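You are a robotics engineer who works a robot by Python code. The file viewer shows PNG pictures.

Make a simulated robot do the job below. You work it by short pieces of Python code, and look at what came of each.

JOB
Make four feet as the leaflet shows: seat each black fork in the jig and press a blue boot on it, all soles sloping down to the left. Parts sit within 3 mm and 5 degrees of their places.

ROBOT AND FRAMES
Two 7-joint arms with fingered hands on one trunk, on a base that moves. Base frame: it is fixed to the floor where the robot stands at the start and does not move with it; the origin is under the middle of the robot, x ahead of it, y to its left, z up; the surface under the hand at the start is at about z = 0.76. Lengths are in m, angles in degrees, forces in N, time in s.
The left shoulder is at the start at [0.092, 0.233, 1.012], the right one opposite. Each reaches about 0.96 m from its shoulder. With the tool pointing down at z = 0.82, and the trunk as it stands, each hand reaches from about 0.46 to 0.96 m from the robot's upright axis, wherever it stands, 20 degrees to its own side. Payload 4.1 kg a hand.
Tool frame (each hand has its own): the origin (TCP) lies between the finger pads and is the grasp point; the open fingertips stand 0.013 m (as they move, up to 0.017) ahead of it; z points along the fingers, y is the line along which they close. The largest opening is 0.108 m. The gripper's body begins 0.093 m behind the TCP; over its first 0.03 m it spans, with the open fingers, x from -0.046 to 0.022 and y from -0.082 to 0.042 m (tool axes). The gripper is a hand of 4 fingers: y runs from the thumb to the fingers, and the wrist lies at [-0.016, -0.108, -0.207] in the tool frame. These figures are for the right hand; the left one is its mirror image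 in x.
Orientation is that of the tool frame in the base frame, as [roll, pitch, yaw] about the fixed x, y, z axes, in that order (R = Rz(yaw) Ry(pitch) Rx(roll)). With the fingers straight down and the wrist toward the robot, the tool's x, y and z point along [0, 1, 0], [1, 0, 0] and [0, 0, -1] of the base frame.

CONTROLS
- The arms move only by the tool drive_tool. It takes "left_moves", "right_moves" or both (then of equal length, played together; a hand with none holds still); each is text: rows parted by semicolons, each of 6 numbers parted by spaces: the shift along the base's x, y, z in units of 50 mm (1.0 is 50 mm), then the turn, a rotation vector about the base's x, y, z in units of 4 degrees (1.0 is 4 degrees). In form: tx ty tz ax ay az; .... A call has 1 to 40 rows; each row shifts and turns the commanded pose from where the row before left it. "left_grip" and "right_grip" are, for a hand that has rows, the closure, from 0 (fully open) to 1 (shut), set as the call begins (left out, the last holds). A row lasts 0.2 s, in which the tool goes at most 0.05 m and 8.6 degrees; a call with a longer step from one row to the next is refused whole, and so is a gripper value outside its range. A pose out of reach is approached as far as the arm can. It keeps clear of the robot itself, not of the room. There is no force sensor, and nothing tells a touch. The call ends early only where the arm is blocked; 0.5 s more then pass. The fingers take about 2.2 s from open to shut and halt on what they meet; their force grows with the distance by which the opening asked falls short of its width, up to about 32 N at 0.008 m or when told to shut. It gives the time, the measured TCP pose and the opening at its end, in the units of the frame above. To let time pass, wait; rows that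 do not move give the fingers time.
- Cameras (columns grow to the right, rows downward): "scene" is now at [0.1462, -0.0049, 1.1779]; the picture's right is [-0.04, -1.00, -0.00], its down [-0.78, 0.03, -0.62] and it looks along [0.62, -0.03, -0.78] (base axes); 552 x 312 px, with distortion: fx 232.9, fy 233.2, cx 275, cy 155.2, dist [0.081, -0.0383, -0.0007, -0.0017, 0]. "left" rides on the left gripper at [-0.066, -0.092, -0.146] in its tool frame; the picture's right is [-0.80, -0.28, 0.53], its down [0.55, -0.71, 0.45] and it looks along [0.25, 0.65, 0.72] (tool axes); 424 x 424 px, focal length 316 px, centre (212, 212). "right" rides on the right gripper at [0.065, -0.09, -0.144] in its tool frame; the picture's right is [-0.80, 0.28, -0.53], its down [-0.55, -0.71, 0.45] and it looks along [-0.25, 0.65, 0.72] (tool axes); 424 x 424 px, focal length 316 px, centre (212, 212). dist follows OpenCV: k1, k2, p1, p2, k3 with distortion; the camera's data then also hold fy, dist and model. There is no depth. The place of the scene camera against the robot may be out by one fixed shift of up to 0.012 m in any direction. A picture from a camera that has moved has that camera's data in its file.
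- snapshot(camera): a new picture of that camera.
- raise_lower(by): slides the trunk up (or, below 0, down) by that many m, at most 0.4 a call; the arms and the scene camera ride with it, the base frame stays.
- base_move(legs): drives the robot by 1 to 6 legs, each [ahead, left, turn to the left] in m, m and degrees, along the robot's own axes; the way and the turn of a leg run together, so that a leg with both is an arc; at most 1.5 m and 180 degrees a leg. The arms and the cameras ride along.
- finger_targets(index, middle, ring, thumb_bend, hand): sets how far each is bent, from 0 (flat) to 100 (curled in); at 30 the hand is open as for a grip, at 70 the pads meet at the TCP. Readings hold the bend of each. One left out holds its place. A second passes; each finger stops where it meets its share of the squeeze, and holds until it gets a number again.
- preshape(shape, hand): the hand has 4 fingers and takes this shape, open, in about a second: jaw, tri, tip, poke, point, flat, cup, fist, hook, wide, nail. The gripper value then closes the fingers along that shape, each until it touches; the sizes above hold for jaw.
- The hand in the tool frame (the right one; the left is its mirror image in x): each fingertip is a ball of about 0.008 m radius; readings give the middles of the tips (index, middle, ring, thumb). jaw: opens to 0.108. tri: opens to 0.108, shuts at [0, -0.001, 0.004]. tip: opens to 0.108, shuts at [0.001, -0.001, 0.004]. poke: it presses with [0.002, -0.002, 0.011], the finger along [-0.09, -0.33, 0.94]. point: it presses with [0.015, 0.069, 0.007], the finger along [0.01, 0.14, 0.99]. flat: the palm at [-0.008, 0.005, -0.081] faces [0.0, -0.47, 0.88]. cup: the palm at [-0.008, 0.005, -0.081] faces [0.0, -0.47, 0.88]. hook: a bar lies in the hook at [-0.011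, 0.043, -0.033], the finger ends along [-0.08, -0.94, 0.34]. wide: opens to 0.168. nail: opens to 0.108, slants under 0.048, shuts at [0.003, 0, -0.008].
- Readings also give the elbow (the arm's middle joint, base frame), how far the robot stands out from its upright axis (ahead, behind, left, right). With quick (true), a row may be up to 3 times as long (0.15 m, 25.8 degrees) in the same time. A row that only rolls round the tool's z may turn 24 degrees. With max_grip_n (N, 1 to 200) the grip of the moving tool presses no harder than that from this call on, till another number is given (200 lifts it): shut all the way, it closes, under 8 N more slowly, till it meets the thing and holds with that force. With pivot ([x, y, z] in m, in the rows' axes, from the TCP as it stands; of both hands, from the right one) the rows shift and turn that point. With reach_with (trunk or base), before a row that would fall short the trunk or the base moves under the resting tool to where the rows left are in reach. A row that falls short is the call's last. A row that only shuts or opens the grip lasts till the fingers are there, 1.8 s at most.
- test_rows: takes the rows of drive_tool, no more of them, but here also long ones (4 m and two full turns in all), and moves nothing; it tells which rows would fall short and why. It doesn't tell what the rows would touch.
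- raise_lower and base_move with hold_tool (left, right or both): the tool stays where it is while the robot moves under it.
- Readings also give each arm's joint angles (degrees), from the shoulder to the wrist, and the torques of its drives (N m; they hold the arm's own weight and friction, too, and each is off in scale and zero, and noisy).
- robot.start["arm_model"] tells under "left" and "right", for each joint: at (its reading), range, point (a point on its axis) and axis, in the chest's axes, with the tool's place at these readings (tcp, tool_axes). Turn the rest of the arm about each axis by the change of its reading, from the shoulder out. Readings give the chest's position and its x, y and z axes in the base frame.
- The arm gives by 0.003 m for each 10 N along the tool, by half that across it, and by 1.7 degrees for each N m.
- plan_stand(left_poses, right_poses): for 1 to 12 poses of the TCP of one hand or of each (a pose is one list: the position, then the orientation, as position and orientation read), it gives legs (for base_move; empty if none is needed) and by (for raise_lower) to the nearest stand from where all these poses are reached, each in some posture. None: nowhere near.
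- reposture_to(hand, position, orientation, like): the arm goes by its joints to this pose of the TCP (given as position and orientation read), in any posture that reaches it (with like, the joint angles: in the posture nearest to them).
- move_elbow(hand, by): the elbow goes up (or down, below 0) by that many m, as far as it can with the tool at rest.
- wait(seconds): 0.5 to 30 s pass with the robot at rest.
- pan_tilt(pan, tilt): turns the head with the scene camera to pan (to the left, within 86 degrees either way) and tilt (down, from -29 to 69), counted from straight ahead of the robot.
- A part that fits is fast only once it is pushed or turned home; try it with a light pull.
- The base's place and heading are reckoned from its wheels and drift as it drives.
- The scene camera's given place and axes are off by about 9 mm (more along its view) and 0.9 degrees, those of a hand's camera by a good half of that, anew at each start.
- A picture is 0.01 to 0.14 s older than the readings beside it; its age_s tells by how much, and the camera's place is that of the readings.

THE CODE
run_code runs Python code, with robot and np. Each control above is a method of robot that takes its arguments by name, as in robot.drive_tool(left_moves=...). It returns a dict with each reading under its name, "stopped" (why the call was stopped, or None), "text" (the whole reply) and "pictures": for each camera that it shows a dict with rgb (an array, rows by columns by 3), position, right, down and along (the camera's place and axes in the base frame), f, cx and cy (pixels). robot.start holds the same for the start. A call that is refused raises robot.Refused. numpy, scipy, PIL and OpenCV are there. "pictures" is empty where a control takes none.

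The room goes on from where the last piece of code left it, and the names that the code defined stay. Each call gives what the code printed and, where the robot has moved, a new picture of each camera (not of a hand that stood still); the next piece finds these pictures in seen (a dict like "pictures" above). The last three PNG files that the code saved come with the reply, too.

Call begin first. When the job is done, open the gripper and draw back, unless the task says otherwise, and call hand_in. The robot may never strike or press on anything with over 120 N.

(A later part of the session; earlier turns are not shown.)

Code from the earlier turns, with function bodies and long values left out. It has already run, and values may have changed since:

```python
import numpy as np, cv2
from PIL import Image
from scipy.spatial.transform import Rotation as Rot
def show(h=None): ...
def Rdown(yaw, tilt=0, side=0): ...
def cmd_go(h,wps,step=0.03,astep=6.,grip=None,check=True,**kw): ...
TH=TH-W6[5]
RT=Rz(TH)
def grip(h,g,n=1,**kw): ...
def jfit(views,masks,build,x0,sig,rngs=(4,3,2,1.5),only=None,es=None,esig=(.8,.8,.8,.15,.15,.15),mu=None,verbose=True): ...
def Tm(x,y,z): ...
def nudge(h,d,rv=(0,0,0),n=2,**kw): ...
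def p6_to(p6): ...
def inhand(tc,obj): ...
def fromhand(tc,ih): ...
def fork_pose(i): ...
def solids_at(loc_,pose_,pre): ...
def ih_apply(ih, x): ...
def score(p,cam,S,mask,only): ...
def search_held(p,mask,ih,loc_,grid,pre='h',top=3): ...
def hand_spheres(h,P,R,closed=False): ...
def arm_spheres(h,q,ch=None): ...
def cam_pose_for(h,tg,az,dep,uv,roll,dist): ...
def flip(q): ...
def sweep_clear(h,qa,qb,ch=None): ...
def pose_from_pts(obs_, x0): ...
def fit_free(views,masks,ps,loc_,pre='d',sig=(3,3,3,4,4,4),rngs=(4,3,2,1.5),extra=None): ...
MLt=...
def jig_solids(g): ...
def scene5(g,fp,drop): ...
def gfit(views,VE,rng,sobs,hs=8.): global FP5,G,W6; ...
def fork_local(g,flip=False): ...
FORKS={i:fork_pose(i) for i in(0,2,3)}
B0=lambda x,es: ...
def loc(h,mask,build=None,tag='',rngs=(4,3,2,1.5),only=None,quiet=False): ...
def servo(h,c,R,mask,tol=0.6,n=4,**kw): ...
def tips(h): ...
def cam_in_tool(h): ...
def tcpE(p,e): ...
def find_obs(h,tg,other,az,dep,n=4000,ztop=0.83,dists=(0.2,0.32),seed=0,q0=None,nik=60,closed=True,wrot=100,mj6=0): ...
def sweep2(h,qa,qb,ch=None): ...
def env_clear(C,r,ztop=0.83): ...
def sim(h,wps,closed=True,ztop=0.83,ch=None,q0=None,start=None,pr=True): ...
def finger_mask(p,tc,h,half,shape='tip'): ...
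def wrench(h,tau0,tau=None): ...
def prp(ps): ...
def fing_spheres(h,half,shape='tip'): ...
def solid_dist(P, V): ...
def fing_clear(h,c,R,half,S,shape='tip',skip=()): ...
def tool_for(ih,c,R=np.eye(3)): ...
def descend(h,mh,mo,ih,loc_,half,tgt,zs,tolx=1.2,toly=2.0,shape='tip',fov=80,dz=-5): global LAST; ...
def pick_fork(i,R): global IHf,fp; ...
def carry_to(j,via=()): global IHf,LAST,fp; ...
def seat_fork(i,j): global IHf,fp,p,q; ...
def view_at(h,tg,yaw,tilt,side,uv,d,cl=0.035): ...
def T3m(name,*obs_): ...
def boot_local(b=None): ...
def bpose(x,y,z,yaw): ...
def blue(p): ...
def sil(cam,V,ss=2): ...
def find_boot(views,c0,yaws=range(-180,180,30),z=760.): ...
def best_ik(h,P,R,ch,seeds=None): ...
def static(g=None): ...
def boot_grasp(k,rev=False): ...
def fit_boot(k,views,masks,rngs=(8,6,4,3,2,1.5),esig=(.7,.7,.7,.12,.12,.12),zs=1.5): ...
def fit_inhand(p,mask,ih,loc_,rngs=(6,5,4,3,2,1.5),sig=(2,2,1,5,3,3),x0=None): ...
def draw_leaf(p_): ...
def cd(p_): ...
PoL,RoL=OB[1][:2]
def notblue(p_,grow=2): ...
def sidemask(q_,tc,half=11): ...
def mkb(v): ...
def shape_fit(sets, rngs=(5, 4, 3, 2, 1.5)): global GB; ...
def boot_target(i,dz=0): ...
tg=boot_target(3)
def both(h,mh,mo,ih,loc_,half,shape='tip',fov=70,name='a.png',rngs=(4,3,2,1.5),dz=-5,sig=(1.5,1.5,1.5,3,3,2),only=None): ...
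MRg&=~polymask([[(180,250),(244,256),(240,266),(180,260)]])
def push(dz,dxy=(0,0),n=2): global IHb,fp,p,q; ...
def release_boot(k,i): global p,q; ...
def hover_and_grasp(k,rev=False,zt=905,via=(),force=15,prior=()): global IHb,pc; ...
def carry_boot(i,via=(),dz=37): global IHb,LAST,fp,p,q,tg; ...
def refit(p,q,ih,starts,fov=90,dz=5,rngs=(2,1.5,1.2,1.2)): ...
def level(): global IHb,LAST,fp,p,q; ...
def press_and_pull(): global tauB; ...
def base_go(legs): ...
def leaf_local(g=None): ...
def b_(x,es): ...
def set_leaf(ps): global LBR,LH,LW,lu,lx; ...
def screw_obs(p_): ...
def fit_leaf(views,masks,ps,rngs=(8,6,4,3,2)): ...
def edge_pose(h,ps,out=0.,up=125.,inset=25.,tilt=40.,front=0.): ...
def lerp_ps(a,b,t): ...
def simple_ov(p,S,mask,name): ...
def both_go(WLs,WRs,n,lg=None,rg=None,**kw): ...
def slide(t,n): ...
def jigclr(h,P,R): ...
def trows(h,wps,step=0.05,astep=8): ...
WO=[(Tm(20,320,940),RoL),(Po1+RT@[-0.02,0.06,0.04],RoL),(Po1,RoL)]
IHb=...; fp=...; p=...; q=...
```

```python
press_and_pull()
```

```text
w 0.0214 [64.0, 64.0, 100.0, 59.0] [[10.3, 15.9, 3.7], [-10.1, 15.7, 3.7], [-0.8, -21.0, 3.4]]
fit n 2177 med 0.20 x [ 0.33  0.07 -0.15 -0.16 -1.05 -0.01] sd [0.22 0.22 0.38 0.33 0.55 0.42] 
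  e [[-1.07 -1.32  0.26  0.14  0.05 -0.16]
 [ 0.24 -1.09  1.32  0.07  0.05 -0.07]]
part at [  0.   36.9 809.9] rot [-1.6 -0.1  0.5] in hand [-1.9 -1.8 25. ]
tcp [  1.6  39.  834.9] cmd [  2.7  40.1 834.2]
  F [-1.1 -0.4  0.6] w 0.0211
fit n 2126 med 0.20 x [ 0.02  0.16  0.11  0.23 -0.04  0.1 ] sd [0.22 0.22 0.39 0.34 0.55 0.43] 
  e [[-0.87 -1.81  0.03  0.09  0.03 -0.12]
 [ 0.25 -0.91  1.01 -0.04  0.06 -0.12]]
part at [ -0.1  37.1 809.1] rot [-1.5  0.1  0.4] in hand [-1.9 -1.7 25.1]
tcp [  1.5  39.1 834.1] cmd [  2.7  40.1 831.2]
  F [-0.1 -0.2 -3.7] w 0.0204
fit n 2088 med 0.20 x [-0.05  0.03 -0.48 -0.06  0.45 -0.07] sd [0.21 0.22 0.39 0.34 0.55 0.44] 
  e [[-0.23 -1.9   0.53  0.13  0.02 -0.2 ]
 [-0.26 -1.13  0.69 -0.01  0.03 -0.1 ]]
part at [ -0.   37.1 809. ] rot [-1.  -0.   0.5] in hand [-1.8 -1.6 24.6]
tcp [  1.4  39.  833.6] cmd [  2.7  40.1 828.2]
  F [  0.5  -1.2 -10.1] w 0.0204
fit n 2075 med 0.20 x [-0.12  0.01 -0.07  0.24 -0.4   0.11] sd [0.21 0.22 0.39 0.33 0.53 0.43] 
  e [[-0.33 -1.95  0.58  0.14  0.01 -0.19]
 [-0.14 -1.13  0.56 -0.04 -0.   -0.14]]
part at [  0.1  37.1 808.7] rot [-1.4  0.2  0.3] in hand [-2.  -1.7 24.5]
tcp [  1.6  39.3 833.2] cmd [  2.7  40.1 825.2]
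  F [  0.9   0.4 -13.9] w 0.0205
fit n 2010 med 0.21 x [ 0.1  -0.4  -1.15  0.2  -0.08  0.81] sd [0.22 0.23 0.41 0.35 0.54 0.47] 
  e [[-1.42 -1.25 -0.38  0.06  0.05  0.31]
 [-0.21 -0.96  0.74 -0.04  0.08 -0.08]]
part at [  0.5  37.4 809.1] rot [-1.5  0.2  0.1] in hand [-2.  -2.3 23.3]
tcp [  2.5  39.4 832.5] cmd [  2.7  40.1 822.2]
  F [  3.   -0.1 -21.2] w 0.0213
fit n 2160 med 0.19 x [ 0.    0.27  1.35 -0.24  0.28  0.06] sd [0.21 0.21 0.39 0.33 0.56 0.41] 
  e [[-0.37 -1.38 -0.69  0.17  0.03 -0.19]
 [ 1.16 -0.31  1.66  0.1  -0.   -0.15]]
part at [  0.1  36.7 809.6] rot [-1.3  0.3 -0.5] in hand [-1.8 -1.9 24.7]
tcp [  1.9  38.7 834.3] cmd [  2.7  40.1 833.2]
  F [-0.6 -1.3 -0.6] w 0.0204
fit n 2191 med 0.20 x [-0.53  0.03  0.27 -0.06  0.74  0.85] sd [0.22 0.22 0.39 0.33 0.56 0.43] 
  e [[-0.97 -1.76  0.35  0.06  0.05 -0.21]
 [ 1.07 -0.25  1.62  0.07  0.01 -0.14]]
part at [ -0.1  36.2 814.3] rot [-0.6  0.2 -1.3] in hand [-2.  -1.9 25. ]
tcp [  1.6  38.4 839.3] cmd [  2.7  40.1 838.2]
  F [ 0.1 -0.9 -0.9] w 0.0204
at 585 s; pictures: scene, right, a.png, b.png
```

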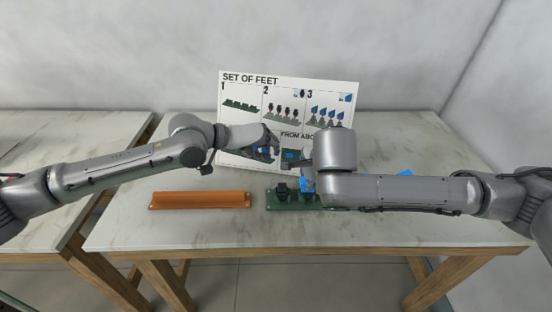

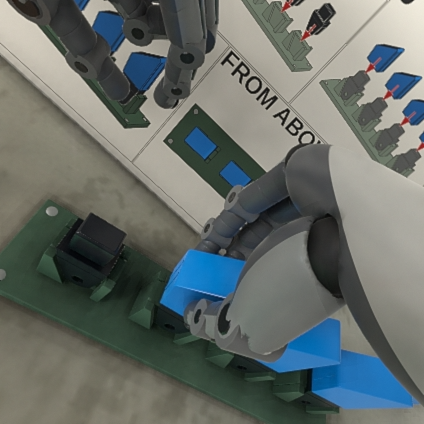

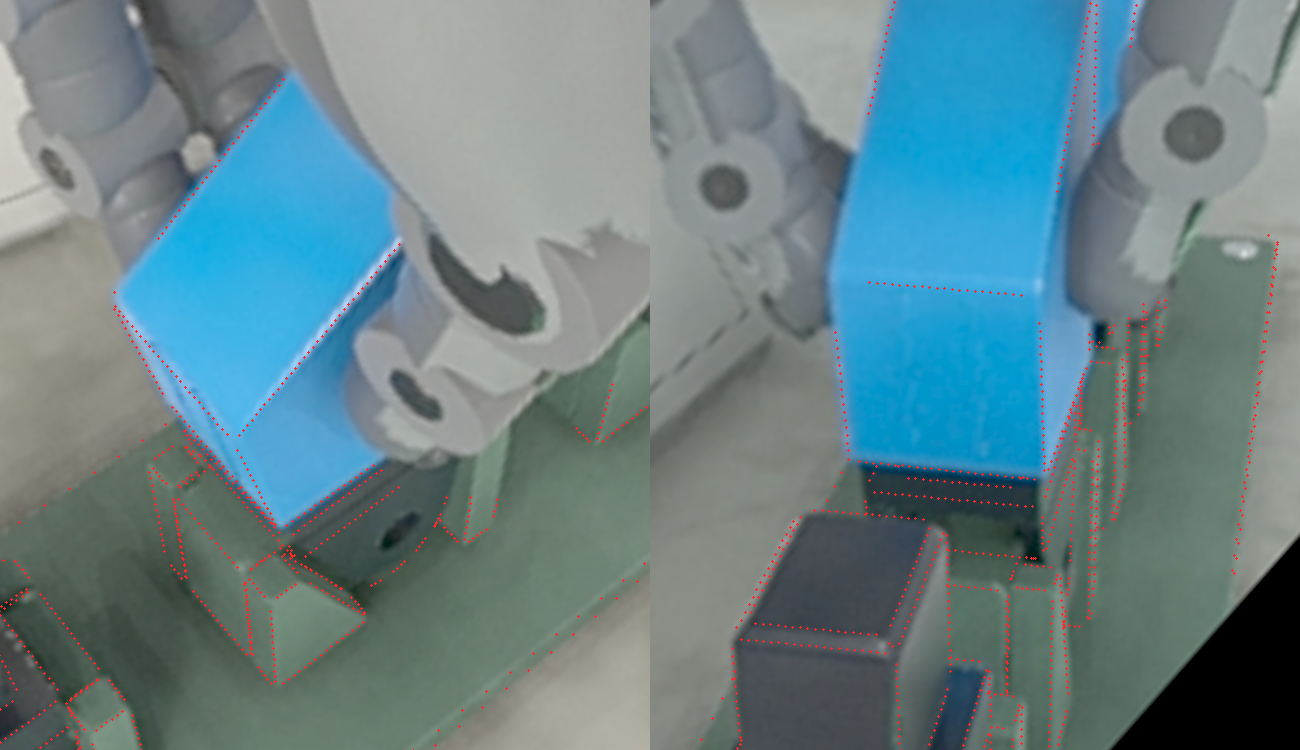

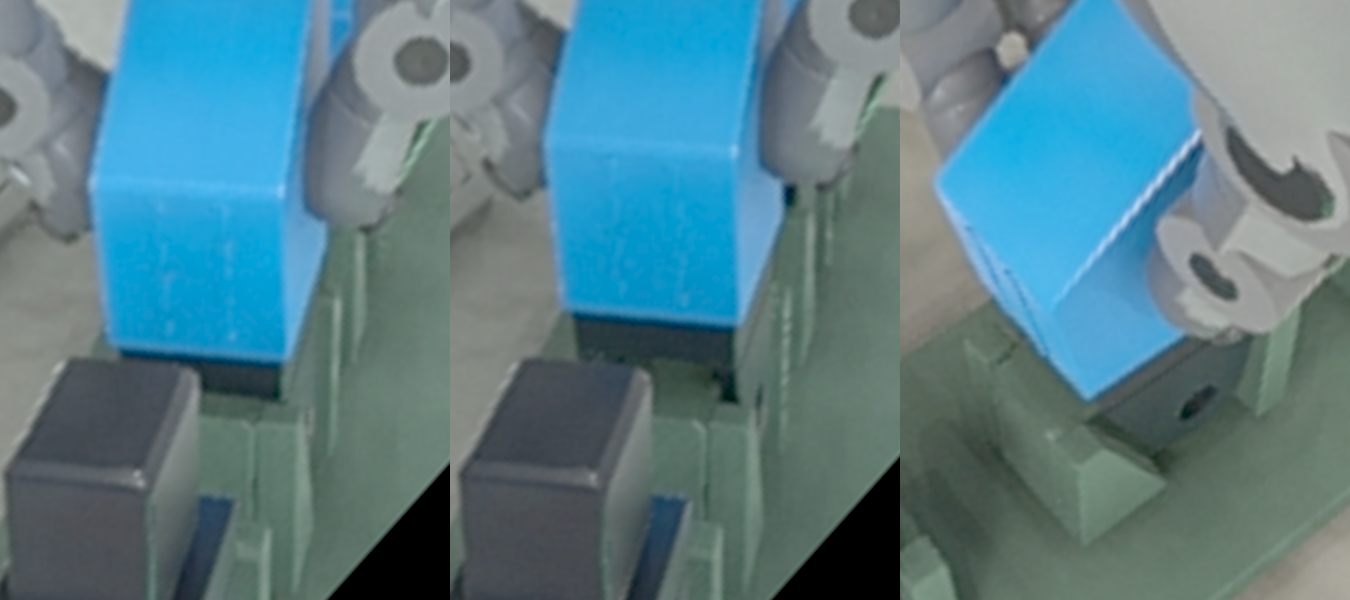

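```python
push(4,dxy=(tg[:2]-fp[0][:2])*0.6); F=push(3.5)
if F[2]>-2.5: F=push(1.5)
if fp[0][2]<810.3: release_boot('b2',0)
else: print('not down')
```

```text
fit n 2170 med 0.19 x [ 0.04 -0.08 -0.08 -0.1  -0.3   0.2 ] sd [0.21 0.21 0.39 0.33 0.54 0.41] 
  e [[-0.76 -1.83 -0.08  0.07  0.02 -0.08]
 [ 1.14 -0.45  1.67  0.09  0.   -0.15]]
part at [ -0.1  36.7 809.9] rot [-0.8  0.1 -1.5] in hand [-2.1 -1.9 24.9]
tcp [  1.6  38.9 834.8] cmd [  2.6  40.6 834.2]
  F [-1.1 -1.2  0.4] w 0.02
fit n 2114 med 0.19 x [ 0.04  0.04 -0.01  0.   -0.53 -0.21] sd [0.22 0.21 0.39 0.33 0.55 0.42] 
  e [[-0.32 -1.99  0.35  0.06 -0.01 -0.1 ]
 [ 1.07 -0.26  1.66  0.07  0.02 -0.13]]
part at [ -0.1  36.9 809.3] rot [-1.4  0.  -1.3] in hand [-2.3 -1.9 24.9]
tcp [  1.6  39.4 834.2] cmd [  2.6  40.6 830.7]
  F [-0.5 -0.6 -4.7] w 0.0201
   w 0.047 [53.0, 53.0, 95.0, 52.0] [[9.2, 31.3, 3.8], [-9.6, 31.5, 3.8], [-2.8, -31.8, 2.7]]
fit n 2661 med 0.19 x [-0.58 -0.07  0.56  0.48  0.19  0.85] sd [0.17 0.28 0.3  0.49 0.29 0.32] 
  e [[-1.84 -1.   -0.24  0.1  -0.13 -0.11]
 [ 1.1  -0.34  1.73 -0.07 -0.08 -0.19]]
pose [ -0.7  36.8 809.8] [-0.9  0.2 -0.5]
at 591 s; pictures: scene, right, a.png
```

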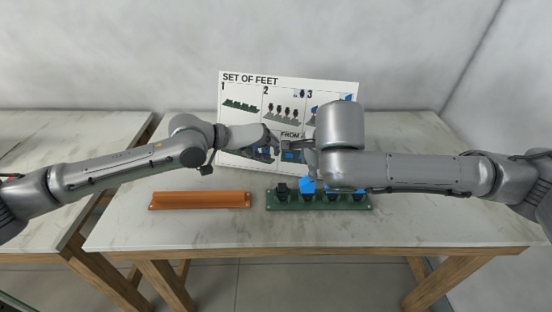

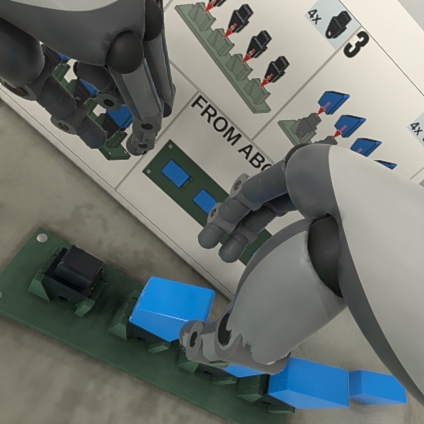

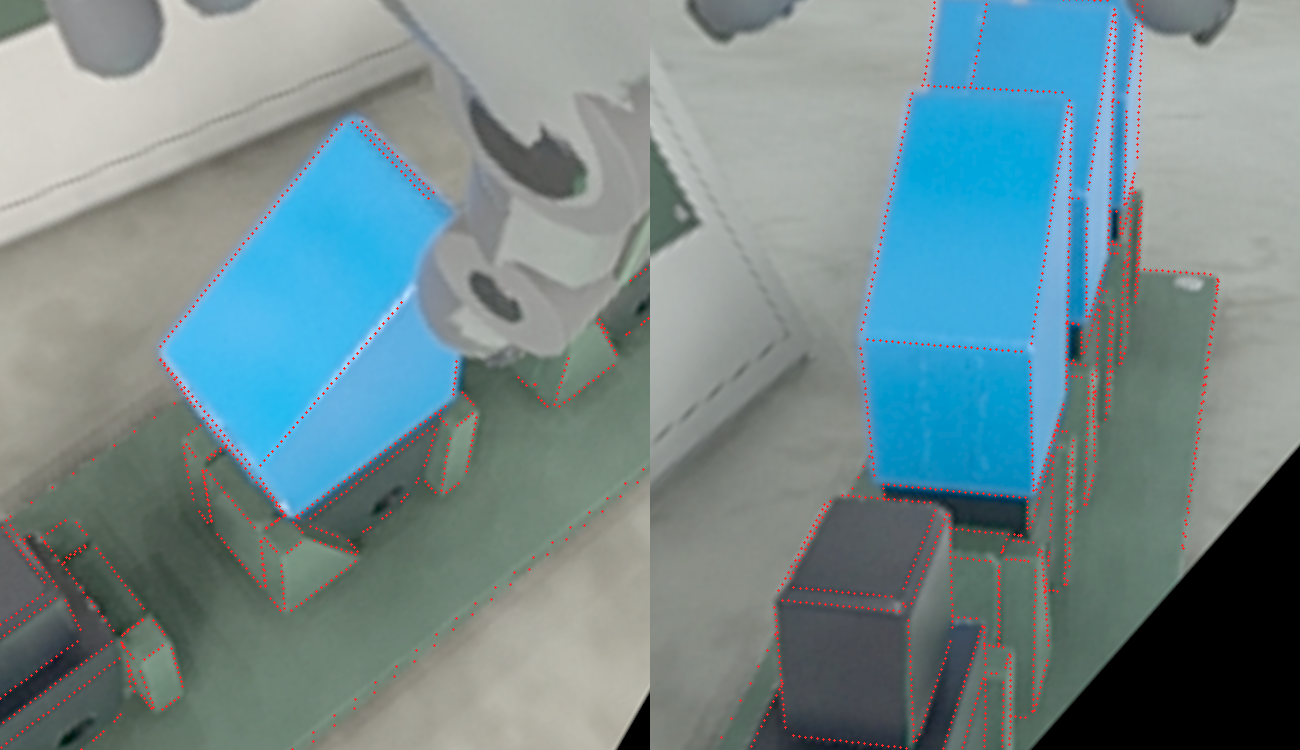

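```python
Po0=PoL+RT@[0,0.210,0]
sim('left',[(Po0,RoL)],ztop=0.825)
cmd_go('left',[(Po0,RoL)],step=0.015)
via=[(Tm(0,-150,925),None),(Tm(55,-255,925),Rdown(TH+4))]
grip('right',0.56,max_grip_n=15)
hover_and_grasp('b1',rev=False,zt=925,via=via); show()
```

```text
seg hand clr 0.048 arm clr 0.106 err 0.0000 j6 -27..-25 [ 50.  55. -52. 110.  94. -27. -37.]
left T [ 72.9 207.6 874. ] err [-0.7  0.  -0.1] [-0.05  0.01 -0.13] w 0.0145
right T [  59.9 -260.4  879.3] err [ 0.9 -1.  -0.7] [ 0.21 -0.08 -0.46] w 0.0471
right [0.5181, -0.3027, 0.8793] [179.9, -0.2, 104.3] w 0.0471 q [45.7, 79.6, -52.3, 114.7, 56.1, -55.7, 49.9] elb [0.1475, -0.5567, 1.1045]
base [-0.1869, -0.0264, 9.1] chest [-0.1827, -0.0191, 1.1201] out [0.721, 0.289, 0.578, 0.66] t 597.0
1 views [(np.float64(0.025), array([  59.5, -258.8,    4.1]))]
moved [ 0.8  2.2 -0.4]
fit n 152 med 0.13 x [-0.97  0.37  1.24  0.48] sd [0.83 0.78 1.13 0.62] 
  e [[ 0.01 -0.   -0.27 -0.01  0.01 -0.  ]]
pose [  58.5 -258.4  761.7] [0.  0.  4.6]
right T [  61.2 -257.5  839.9] err [ 2.3 -0.6  1.9] [-0.16 -0.51 -0.01] w 0.0471
fit n 307 med 0.13 x [-0.49 -0.22  0.14 -0.04] sd [0.6  0.55 0.85 0.42] 
  e [[-0.37 -0.23 -0.35 -0.02  0.02 -0.  ]
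 [ 0.37  0.23  0.05  0.02  0.01  0.  ]]
pose [  58.  -258.6  761.9] [0.  0.  4.5]
fit n 417 med 0.12 x [-0.14 -0.52 -0.08  0.22] sd [0.53 0.46 0.79 0.36] 
  e [[-0.54 -0.65 -0.35 -0.04  0.03  0.01]
 [ 0.17 -0.19  0.06  0.01  0.01  0.01]
 [ 0.37  0.84  0.01 -0.    0.02 -0.01]]
pose [  57.9 -259.2  761.8] [0.  0.  4.8]
off [ 0.4 -0.7 -0.5]
   w 0.0235 [63.0, 64.0, 97.0, 59.0] [[8.9, 16.9, 4.0], [-8.8, 16.7, 3.7], [-1.2, -20.4, 3.6]]
in hand [-1.3 -1.8 24.1] rot [-1.8 -3.   1. ] d [ 0.7 -1.7  0.1 -1.9 -3.1  1. ] sd [0.3 0.5 0.8 0.5 0.7 0.6]
   w 0.0215 [64.0, 64.0, 100.0, 59.0] [[8.1, 16.2, 4.0], [-9.1, 15.3, 4.7], [-0.9, -22.5, 3.4]]
in hand [-1.6 -2.3 24. ] rot [-1.1 -4.1  1.8] d [ 0.1 -0.2 -0.1  0.7 -1.1  0.8] sd [0.3 0.5 0.8 0.5 0.7 0.6]
left [0.4468, 0.1592, 0.8735] [148.9, -12.2, 25.2] w 0.0145 q [51.4, 56.7, -55.4, 110.6, 95.1, -24.5, -36.4] elb [0.0664, 0.532, 1.0231]
right [0.5155, -0.303, 0.7994] [179.6, 0.2, 104.9] w 0.0215 q [39.3, 74.8, -55.3, 110.9, 45.7, -49.9, 52.3] elb [0.1457, -0.5557, 1.0609]
base [-0.1869, -0.0264, 9.1] chest [-0.1828, -0.0189, 1.1201] out [0.709, 0.289, 0.579, 0.655] t 602.8
at 603 s; pictures: scene, right, left, a.png
```

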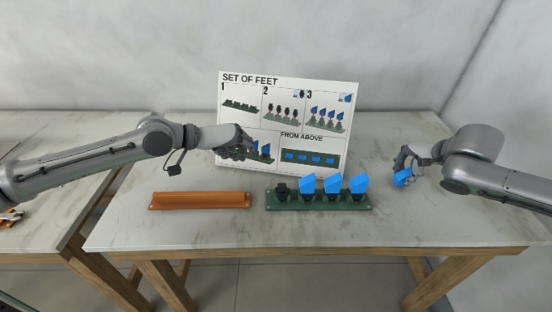

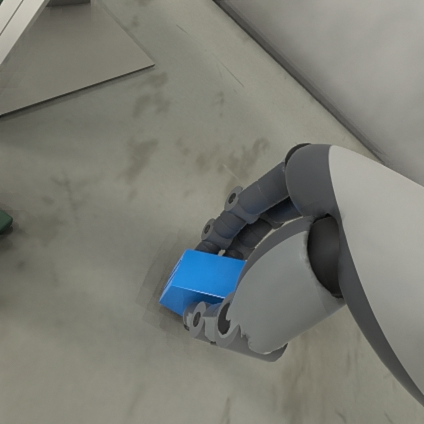

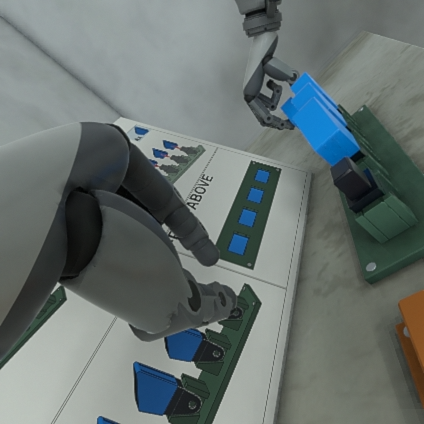

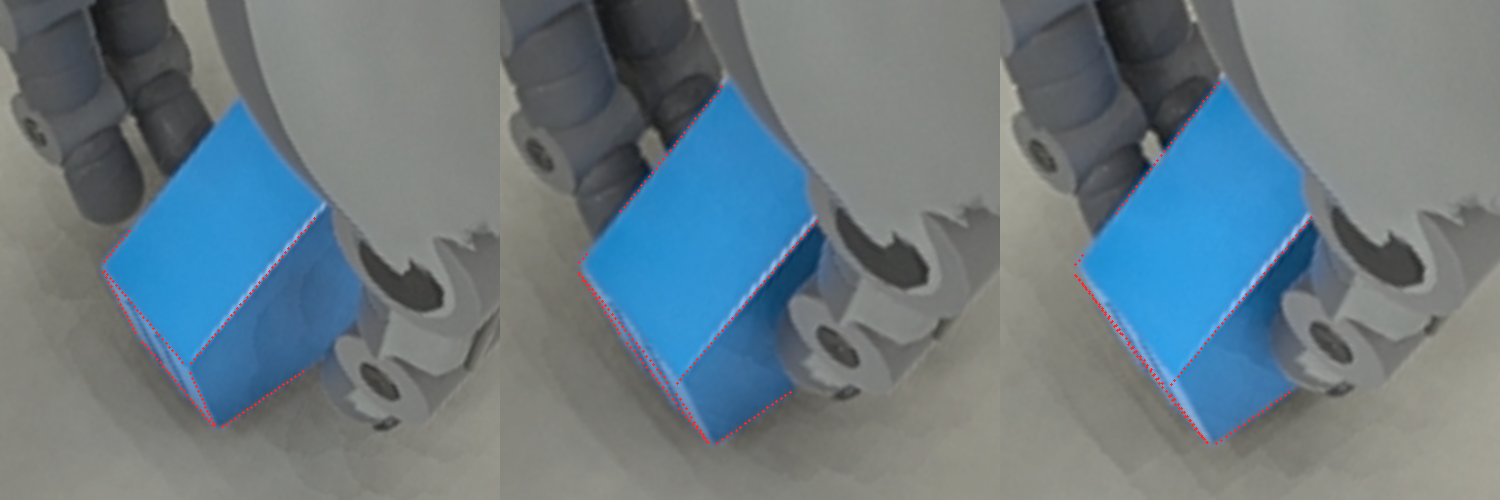

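```python
carry_boot(1,via=[(Tm(0,-150,920),None)]); show()
```

```text
right T [  2.2 109.9 924.1] err [-0.   1.8  4.1] [-0.   -0.   -0.13] w 0.0208
   w 0.0208 [63.0, 64.0, 100.0, 60.0] [[10.2, 16.7, 4.0], [-9.1, 15.3, 4.7], [-0.9, -22.5, 3.4]]
right T [  3.4 110.  873.5] err [1.2 1.9 3.7] [ 0.   -0.1   0.07] w 0.0208
fit n 2101 med 0.17 x [-0.48  1.    1.73  1.25  1.13 -1.09] sd [0.2  0.23 0.41 0.31 0.55 0.42] 
  e [[-1.3  -2.21  0.48 -0.02  0.04 -0.15]
 [ 0.41 -0.85  1.45 -0.08  0.05 -0.19]]
part at [  1.1 108.1 845.4] rot [-0.9  0.7  0.2] in hand [-0.8 -2.  25.7]
tcp [  3.2 108.9 871. ] cmd [  2.2 108.1 869.8]
target [ -0.0893 106.5068 808.8122]
left [0.4482, 0.1603, 0.8731] [148.8, -12.2, 25.2] w 0.0145 q [51.5, 56.9, -55.2, 110.9, 94.9, -24.5, -36.0] elb [0.0679, 0.5338, 1.0227]
right [0.3967, 0.0518, 0.8735] [179.9, 0.0, 100.3] w 0.0208 q [65.0, 36.9, -69.0, 124.0, 36.4, -97.6, 91.2] elb [0.2965, -0.3198, 1.0206]
base [-0.1869, -0.0264, 9.1] chest [-0.1832, -0.0185, 1.1171] out [0.691, 0.289, 0.58, 0.438] t 611.1
at 611 s; pictures: scene, right, a.png
```

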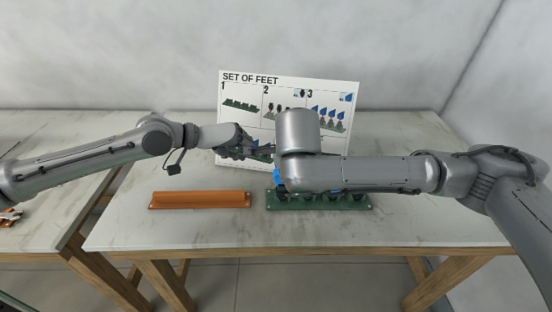

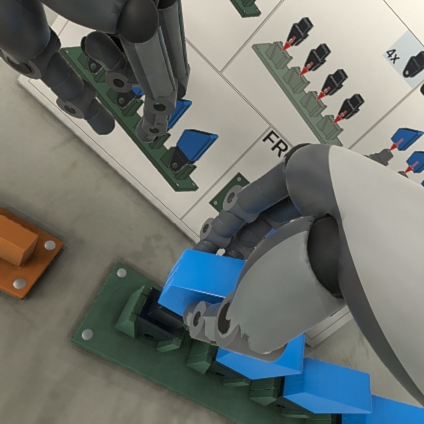

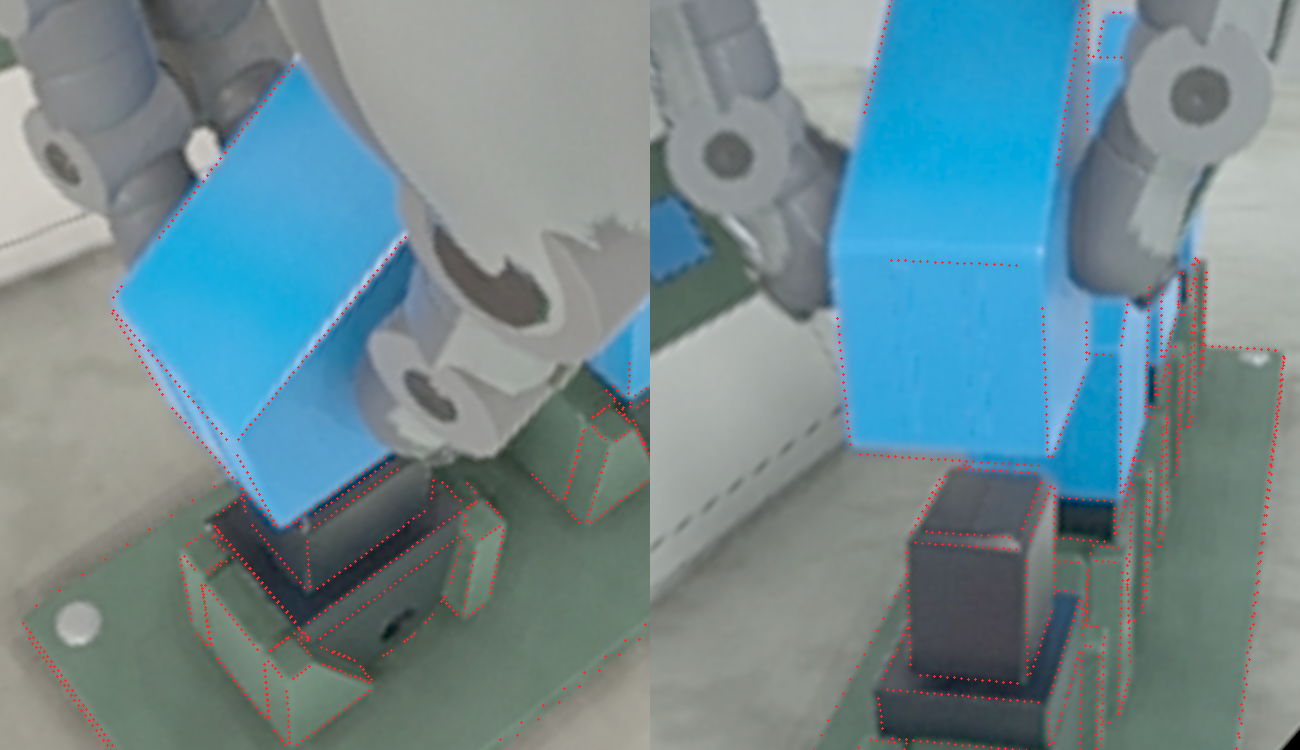

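```python
IHb,fp=refit(p,q,IHb,[(0,0,0,0,0,0),(0,0,-1.7,0,0,0),(0,-1,-1.7,0,0,0),(0.5,-0.5,-2,0,-1,0),(-0.5,-0.5,-2,0,1,0)])
Image.open('a.png').save('b.png')
p['c'],p['R']=tcpE(p,p['e']); level(); print(np.round(tg,1))
```

```text
fit n 1709 med 0.18 x [ 0.04 -1.   -2.39  0.11  1.48 -0.21] sd [0.21 0.28 0.5  0.32 0.54 0.4 ] 
  e [[-0.85  0.81 -0.21  0.11  0.04  0.02]
 [ 0.28 -0.03  1.43 -0.06  0.08 -0.15]]
part at [  0.5 111.8 847. ] rot [0.7 0.8 0.6] in hand [-0.1 -3.1 23.3]
   score 13.54
fit n 1717 med 0.18 x [ 0.16 -1.15 -0.99  0.11  1.57 -0.21] sd [0.2  0.27 0.49 0.31 0.54 0.4 ] 
  e [[-0.78  0.89 -0.33  0.09  0.04  0.01]
 [ 0.28 -0.17  1.44 -0.06  0.06 -0.16]]
part at [  0.5 112.  847.2] rot [0.8 0.8 0.6] in hand [-0.  -3.2 23. ]
   score 13.39
fit n 1719 med 0.18 x [ 0.19 -0.2  -1.08  0.09  1.56 -0.2 ] sd [0.2  0.27 0.5  0.31 0.54 0.4 ] 
  e [[-0.79  0.9  -0.34  0.1   0.05  0.  ]
 [ 0.31 -0.44  1.43 -0.06  0.05 -0.16]]
part at [  0.4 112.  847.3] rot [0.7 0.8 0.6] in hand [-0.  -3.3 22.9]
   score 13.39
fit n 1713 med 0.19 x [-0.14 -0.71 -0.66 -0.02  1.95 -0.01] sd [0.22 0.28 0.5  0.32 0.6  0.43] 
  e [[-0.8   0.87 -0.27  0.1   0.05  0.01]
 [ 0.27 -0.21  1.45 -0.06  0.05 -0.16]]
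part at [  0.4 111.9 847.3] rot [0.1 0.7 0.4] in hand [-0.1 -3.2 23. ]
   score 13.45
fit n 1717 med 0.18 x [ 0.66 -0.69 -0.78  0.09  0.58 -0.21] sd [0.2  0.27 0.5  0.31 0.54 0.4 ] 
  e [[-0.8   0.9  -0.33  0.1   0.05  0.  ]
 [ 0.31 -0.42  1.43 -0.06  0.05 -0.16]]
part at [  0.4 112.  847.3] rot [0.8 0.8 0.6] in hand [-0.  -3.3 22.9]
   score 13.39
pose [  0.5 111.8 847. ] [0.7 0.8 0.6]
fit n 1904 med 0.16 x [-0.23  0.49  1.01 -0.04 -0.11  0.25] sd [0.22 0.27 0.53 0.34 0.56 0.42] 
  e [[ 0.15 -1.56  0.05 -0.09  0.02 -0.19]
 [ 0.09 -0.25  1.31 -0.06 -0.01 -0.13]]
part at [ -0.3 104.9 837.2] rot [-1.   0.5 -0.4] in hand [-0.4 -2.6 24.3]
tcp [  2.2 105.9 861.5] cmd [  1.5 104.3 860.8]
[ -0.1 106.5 808.8]
at 612 s; pictures: scene, right, b.png, a.png
```

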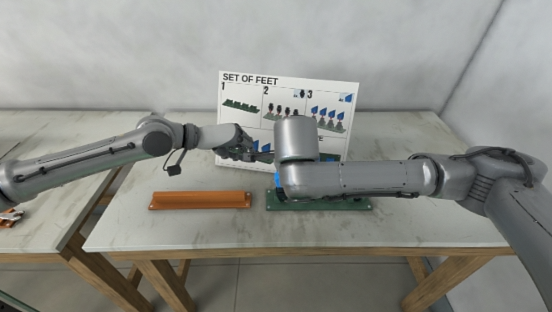

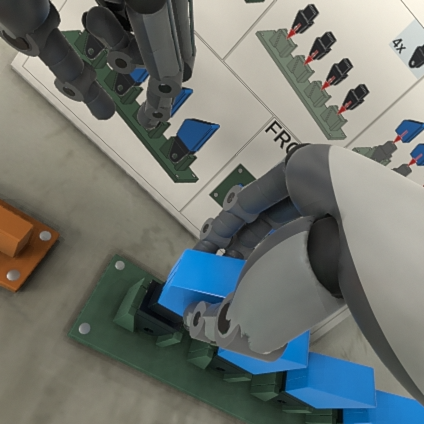

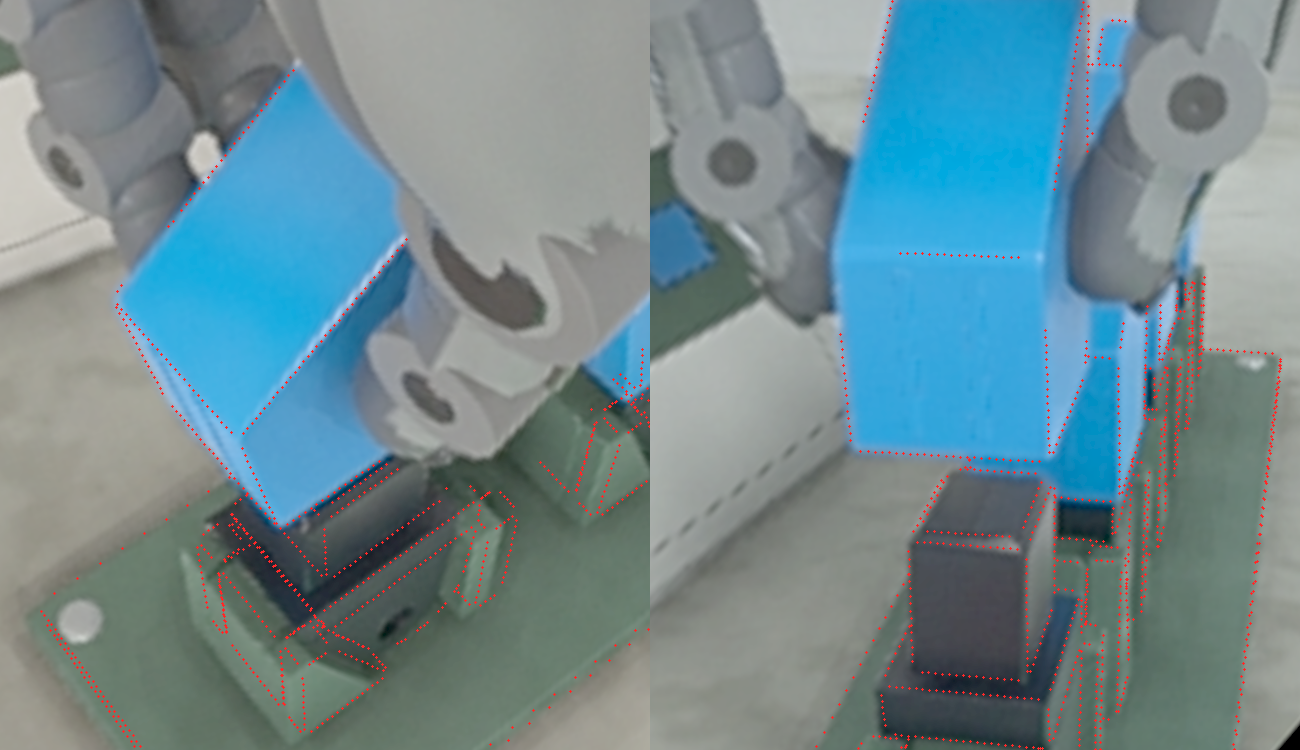

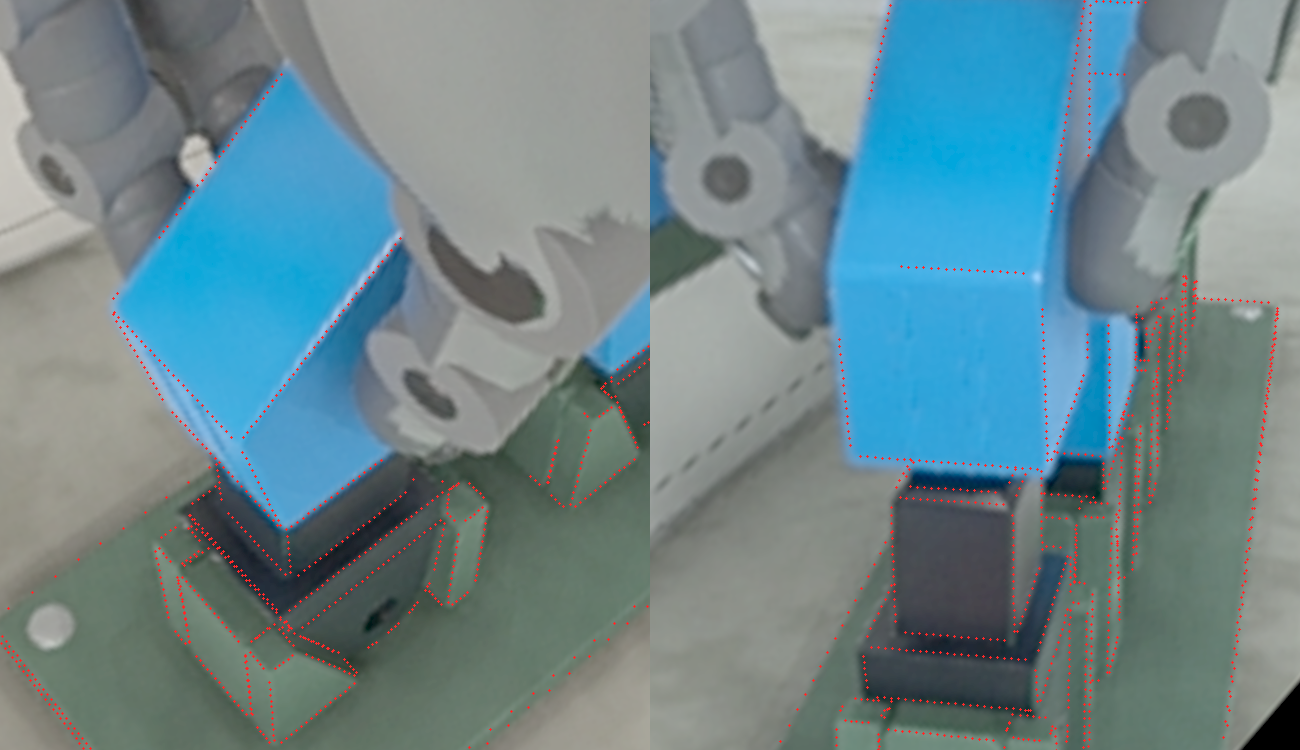

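```python
IHb,fp,p,q=both('right',MRg,MLt,IHb,boot_local(),11,'tri',fov=90,rngs=(4,3,2,1.5,1.2),dz=5)
nudge('right',np.r_[(tg[:2]-fp[0][:2])*0.9,0.5],n=2)
IHb,fp,p,q=both('right',MRg,MLt,IHb,boot_local(),11,'tri',fov=90,rngs=(4,3,2,1.5,1.2),dz=5); LAST=fp
```

```text
fit n 2027 med 0.15 x [-0.39  0.56  1.26  0.28  0.28 -0.23] sd [0.2  0.23 0.39 0.31 0.52 0.42] 
  e [[ 0.05 -1.96 -0.    0.01 -0.06 -0.16]
 [ 0.32 -1.05  1.42 -0.09  0.03 -0.16]]
part at [  0.1 104.2 835.9] rot [-0.6  0.7 -0.1] in hand [-0.7 -2.2 25.6]
tcp [  2.1 105.5 861.5] cmd [  1.5 104.3 860.8]
fit n 1999 med 0.15 x [-0.07  0.09  0.2   0.07  0.09 -0.03] sd [0.2  0.23 0.39 0.31 0.52 0.43] 
  e [[-0.08 -1.73 -0.15  0.04 -0.05 -0.08]
 [ 0.37 -1.    1.43 -0.1   0.03 -0.17]]
part at [ -0.9 106.4 836.1] rot [-0.6  0.8 -0.1] in hand [-0.7 -2.1 25.8]
tcp [  1.1 107.8 861.8] cmd [  1.4 106.3 861.3]
at 613 s; pictures: scene, a.png
```

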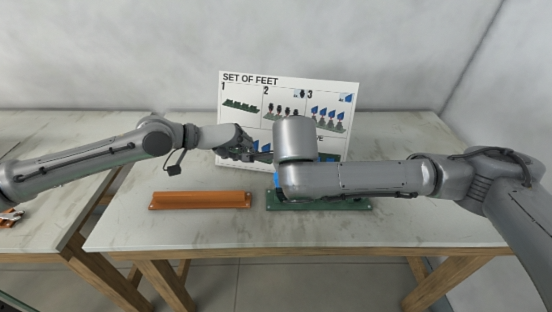

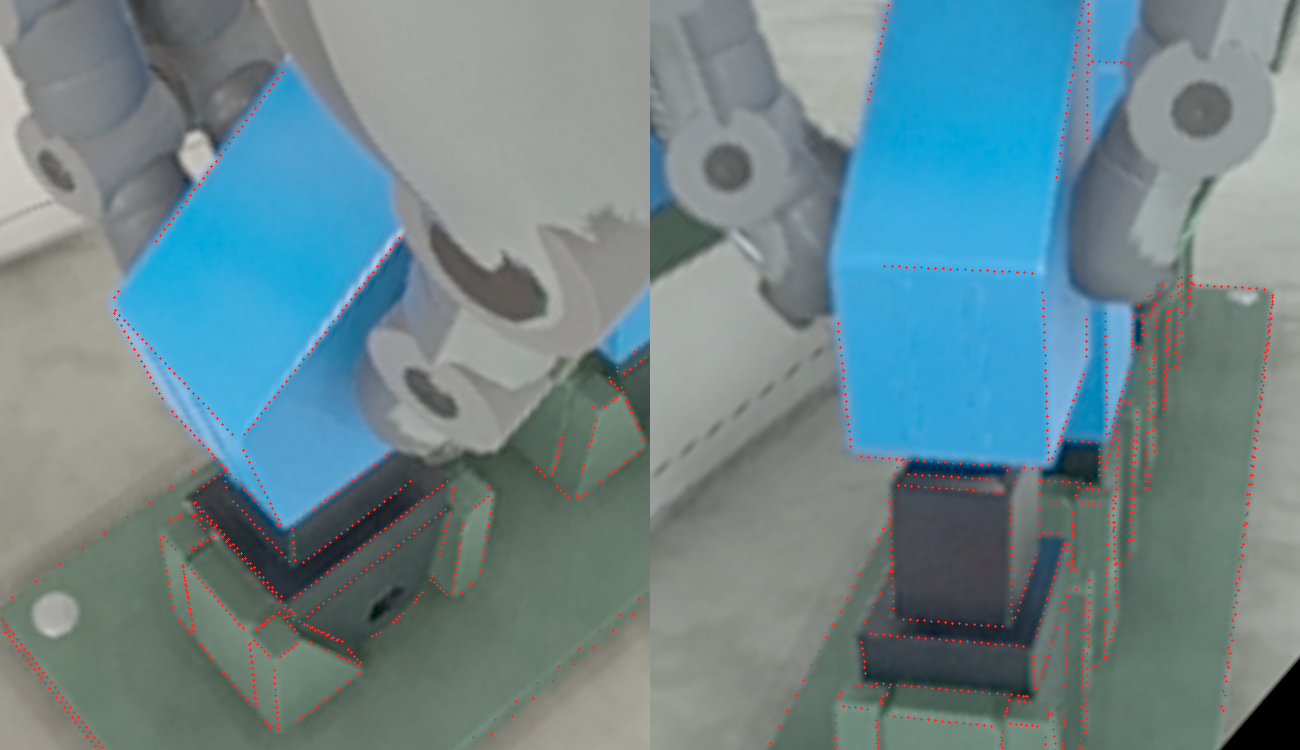

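```python
IHb,fp,p,q=descend('right',MRg,MLt,IHb,boot_local(),11,tg[:2],[833,829,824,818,812],tolx=1.5,toly=1.6,shape='tri',fov=90,dz=5)
```

```text
fit n 1862 med 0.19 x [-0.15  0.31  0.7  -0.13 -0.24  0.22] sd [0.21 0.25 0.46 0.31 0.55 0.4 ] 
  e [[-0.83 -0.12  2.25 -0.01  0.02 -0.19]
 [ 0.38 -0.96  1.34 -0.08  0.01 -0.18]]
part at [ -0.3 108.7 835.4] rot [-0.9  0.7 -0.3] in hand [-1.  -1.7 26.5]
tcp [  1.3 110.3 861.8] cmd [  1.9 106.4 858.2]
  F [-0.5  0.1 -0. ]
HALT
at 614 s; pictures: scene, a.png
```

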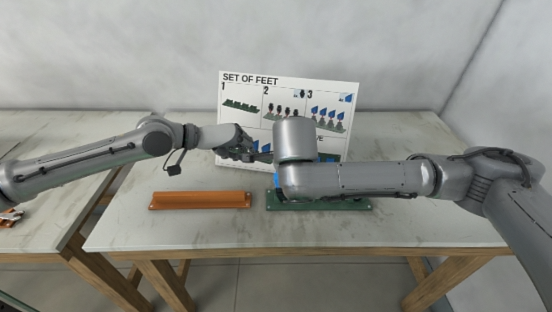

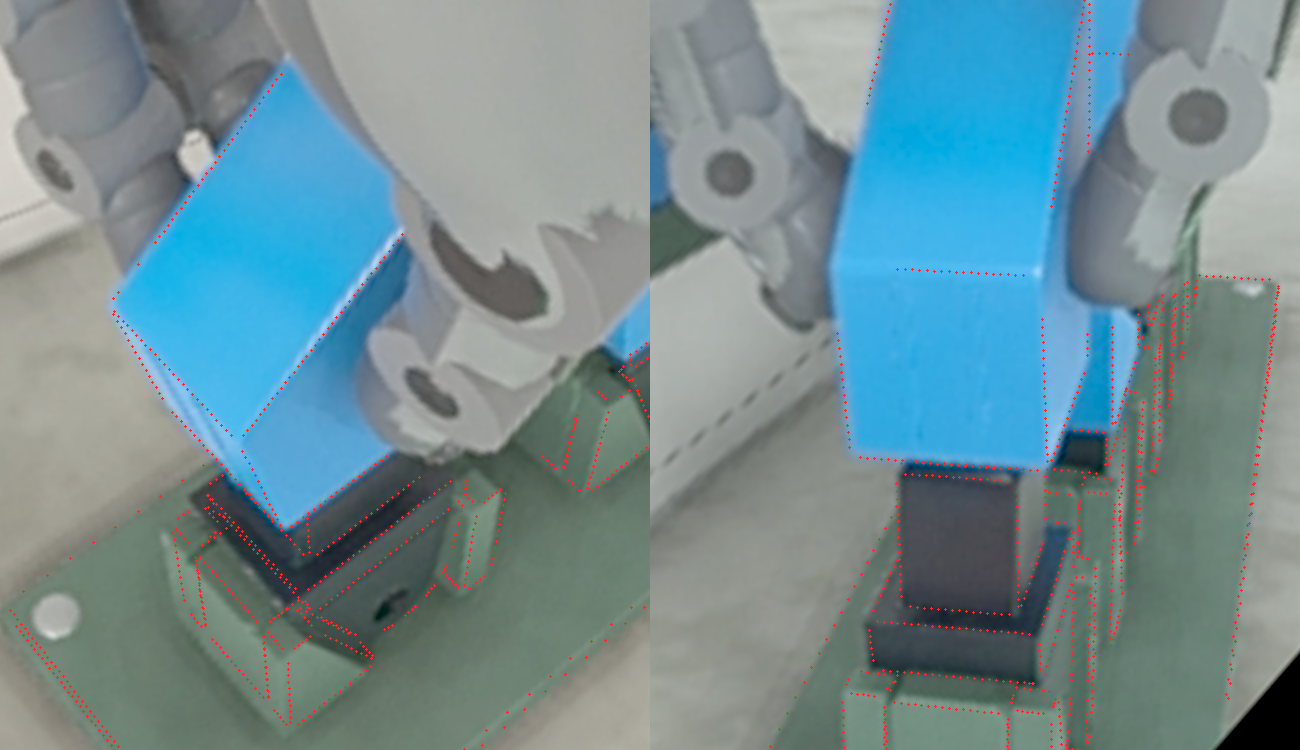

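```python
E0={'right':np.array([-0.5,-1.8,0,0,0,-0.12]),'left':np.array([0.3,-1,1.4,0,0,-0.15])}
def fit_held(views,masks,ih,loc_,pre='h',sig=(1.5,1.5,1.5,5,3,2),rngs=(5,4,3,2,1.5),x0=None,only=None):
    def b(x,es):
        S=static(); S.update(solids_at(loc_,fromhand(tcpE(views[0],es[0]),ih_apply(ih,x)),pre)); return S
    if rngs[0]<4: rngs=(4,)+tuple(rngs)
    x,es,sd=jfit(views,masks,b,np.zeros(6) if x0 is None else x0,np.array(sig,float),rngs=rngs,only=only,mu=np.zeros(6),es=[E0[v['hand']].copy() for v in views])
    for p,e in zip(views,es): p['e']=e
    ih2=ih_apply(ih,x); c,R=fromhand(tcpE(views[0],es[0]),ih2)
    print('part at',np.round(c,1),'rot',np.round(Rot.from_matrix(R).as_euler('xyz',degrees=True),1),'in hand',np.round(ih2[0],1))
    return ih2,(c,R),b(x,es)
IHb,fp,p,q=both('right',MRg,MLt,IHb,boot_local(),11,'tri',fov=90,rngs=(4,3,2,1.5,1.2),dz=5); LAST=fp
```

```text
fit n 1960 med 0.15 x [ 0.1  -0.26 -0.61  0.12  0.3  -0.21] sd [0.2  0.23 0.4  0.32 0.53 0.43] 
  e [[-0.01 -2.7   0.33 -0.03 -0.04 -0.17]
 [ 0.42 -1.13  1.29 -0.1   0.01 -0.19]]
part at [  0.2 106.3 834. ] rot [-0.6  0.7 -0.1] in hand [-0.7 -2.  25.9]
tcp [  2.1 107.7 859.9] cmd [  1.9 106.4 858.2]
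at 614 s; pictures: a.png
```

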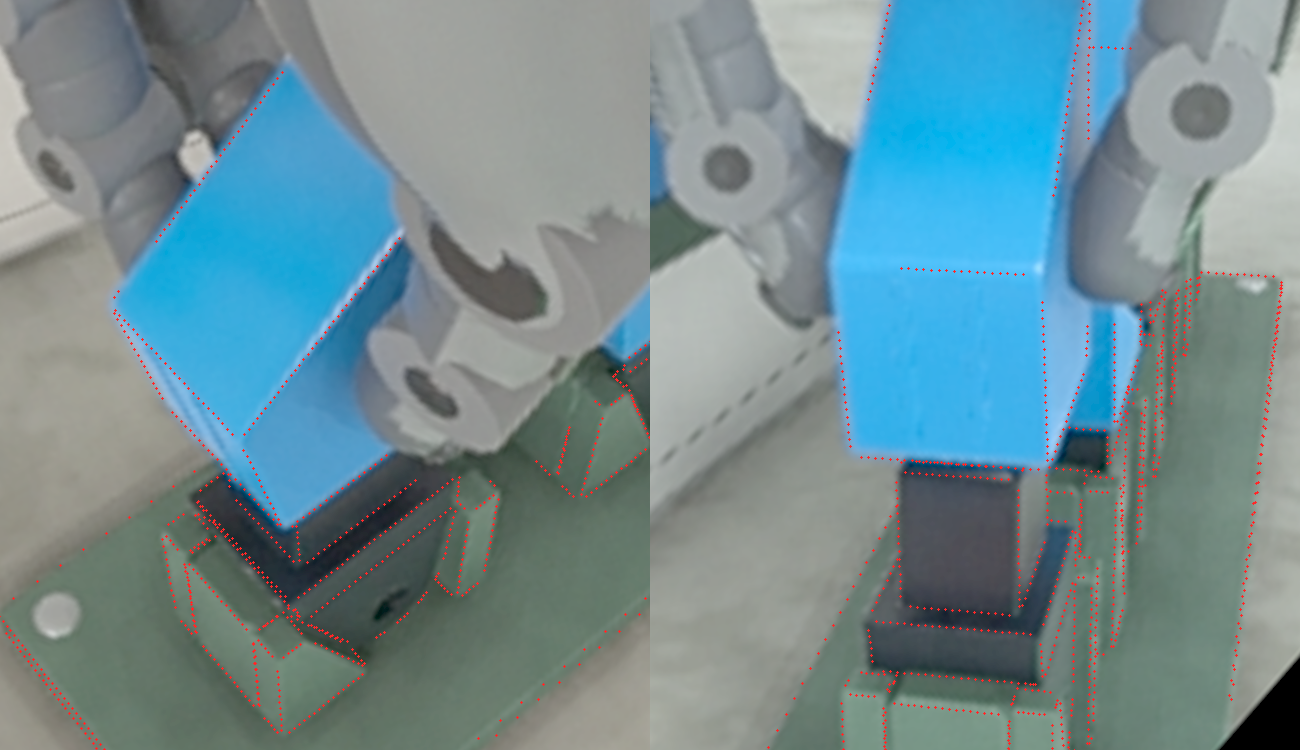

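```python
IHb,fp,p,q=descend('right',MRg,MLt,IHb,boot_local(),11,tg[:2],[829,824,818,812],tolx=1.5,toly=1.6,shape='tri',fov=90,dz=5)
```

```text
fit n 1961 med 0.17 x [ 0.13 -0.16 -0.25  0.02 -0.07  0.07] sd [0.2  0.22 0.39 0.31 0.54 0.42] 
  e [[-1.23 -1.87  0.03  0.01  0.02 -0.19]
 [ 0.41 -1.08  1.19 -0.11  0.03 -0.2 ]]
part at [ -0.5 106.8 828.7] rot [-0.7  0.8 -0.2] in hand [-0.6 -2.2 25.6]
tcp [  1.6 108.1 854.3] cmd [  1.7 106.5 853.2]
  F [ 0.4  0.1 -0.4]
fit n 1908 med 0.16 x [ 0.06 -0.01  0.04  0.01 -0.1   0.12] sd [0.21 0.22 0.4  0.31 0.54 0.42] 
  e [[-1.04 -0.98 -1.27 -0.07 -0.01 -0.15]
 [ 0.48 -1.06  1.17 -0.1   0.02 -0.22]]
part at [ -0.2 106.5 824.1] rot [-0.7  0.8 -0.3] in hand [-0.6 -2.2 25.6]
tcp [  1.9 107.7 849.8] cmd [  2.  106.3 848.5]
  F [-0.1 -0.4  0.1]
fit n 1787 med 0.16 x [ 0.18 -0.15 -0.29 -0.12 -0.78  0.04] sd [0.22 0.23 0.4  0.31 0.57 0.41] 
  e [[-0.22 -1.72 -0.86 -0.11 -0.05 -0.21]
 [ 0.38 -1.25  1.18 -0.09 -0.01 -0.19]]
part at [ -0.  107.7 817.9] rot [-1.5  0.7 -0.4] in hand [-0.8 -2.3 25.3]
tcp [  2.2 109.1 843.2] cmd [  2.1 106.3 842.4]
  F [-0.6 -0.2  0.3]
fit n 1694 med 0.16 x [ 0.41 -0.04 -0.09 -0.33 -0.45  0.15] sd [0.21 0.22 0.4  0.32 0.55 0.41] 
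  e [[-0.13  0.29 -0.02  0.   -0.04 -0.22]
 [ 0.3  -1.2   0.96 -0.1  -0.06 -0.17]]
part at [ -0.2 106.2 812.3] rot [-1.9  0.3 -0.5] in hand [-0.6 -2.2 25.3]
tcp [  1.8 107.4 837.6] cmd [  2.  105.5 836.5]
  F [-0.7 -0.6  0.5]
at 618 s; pictures: scene, right, a.png
```

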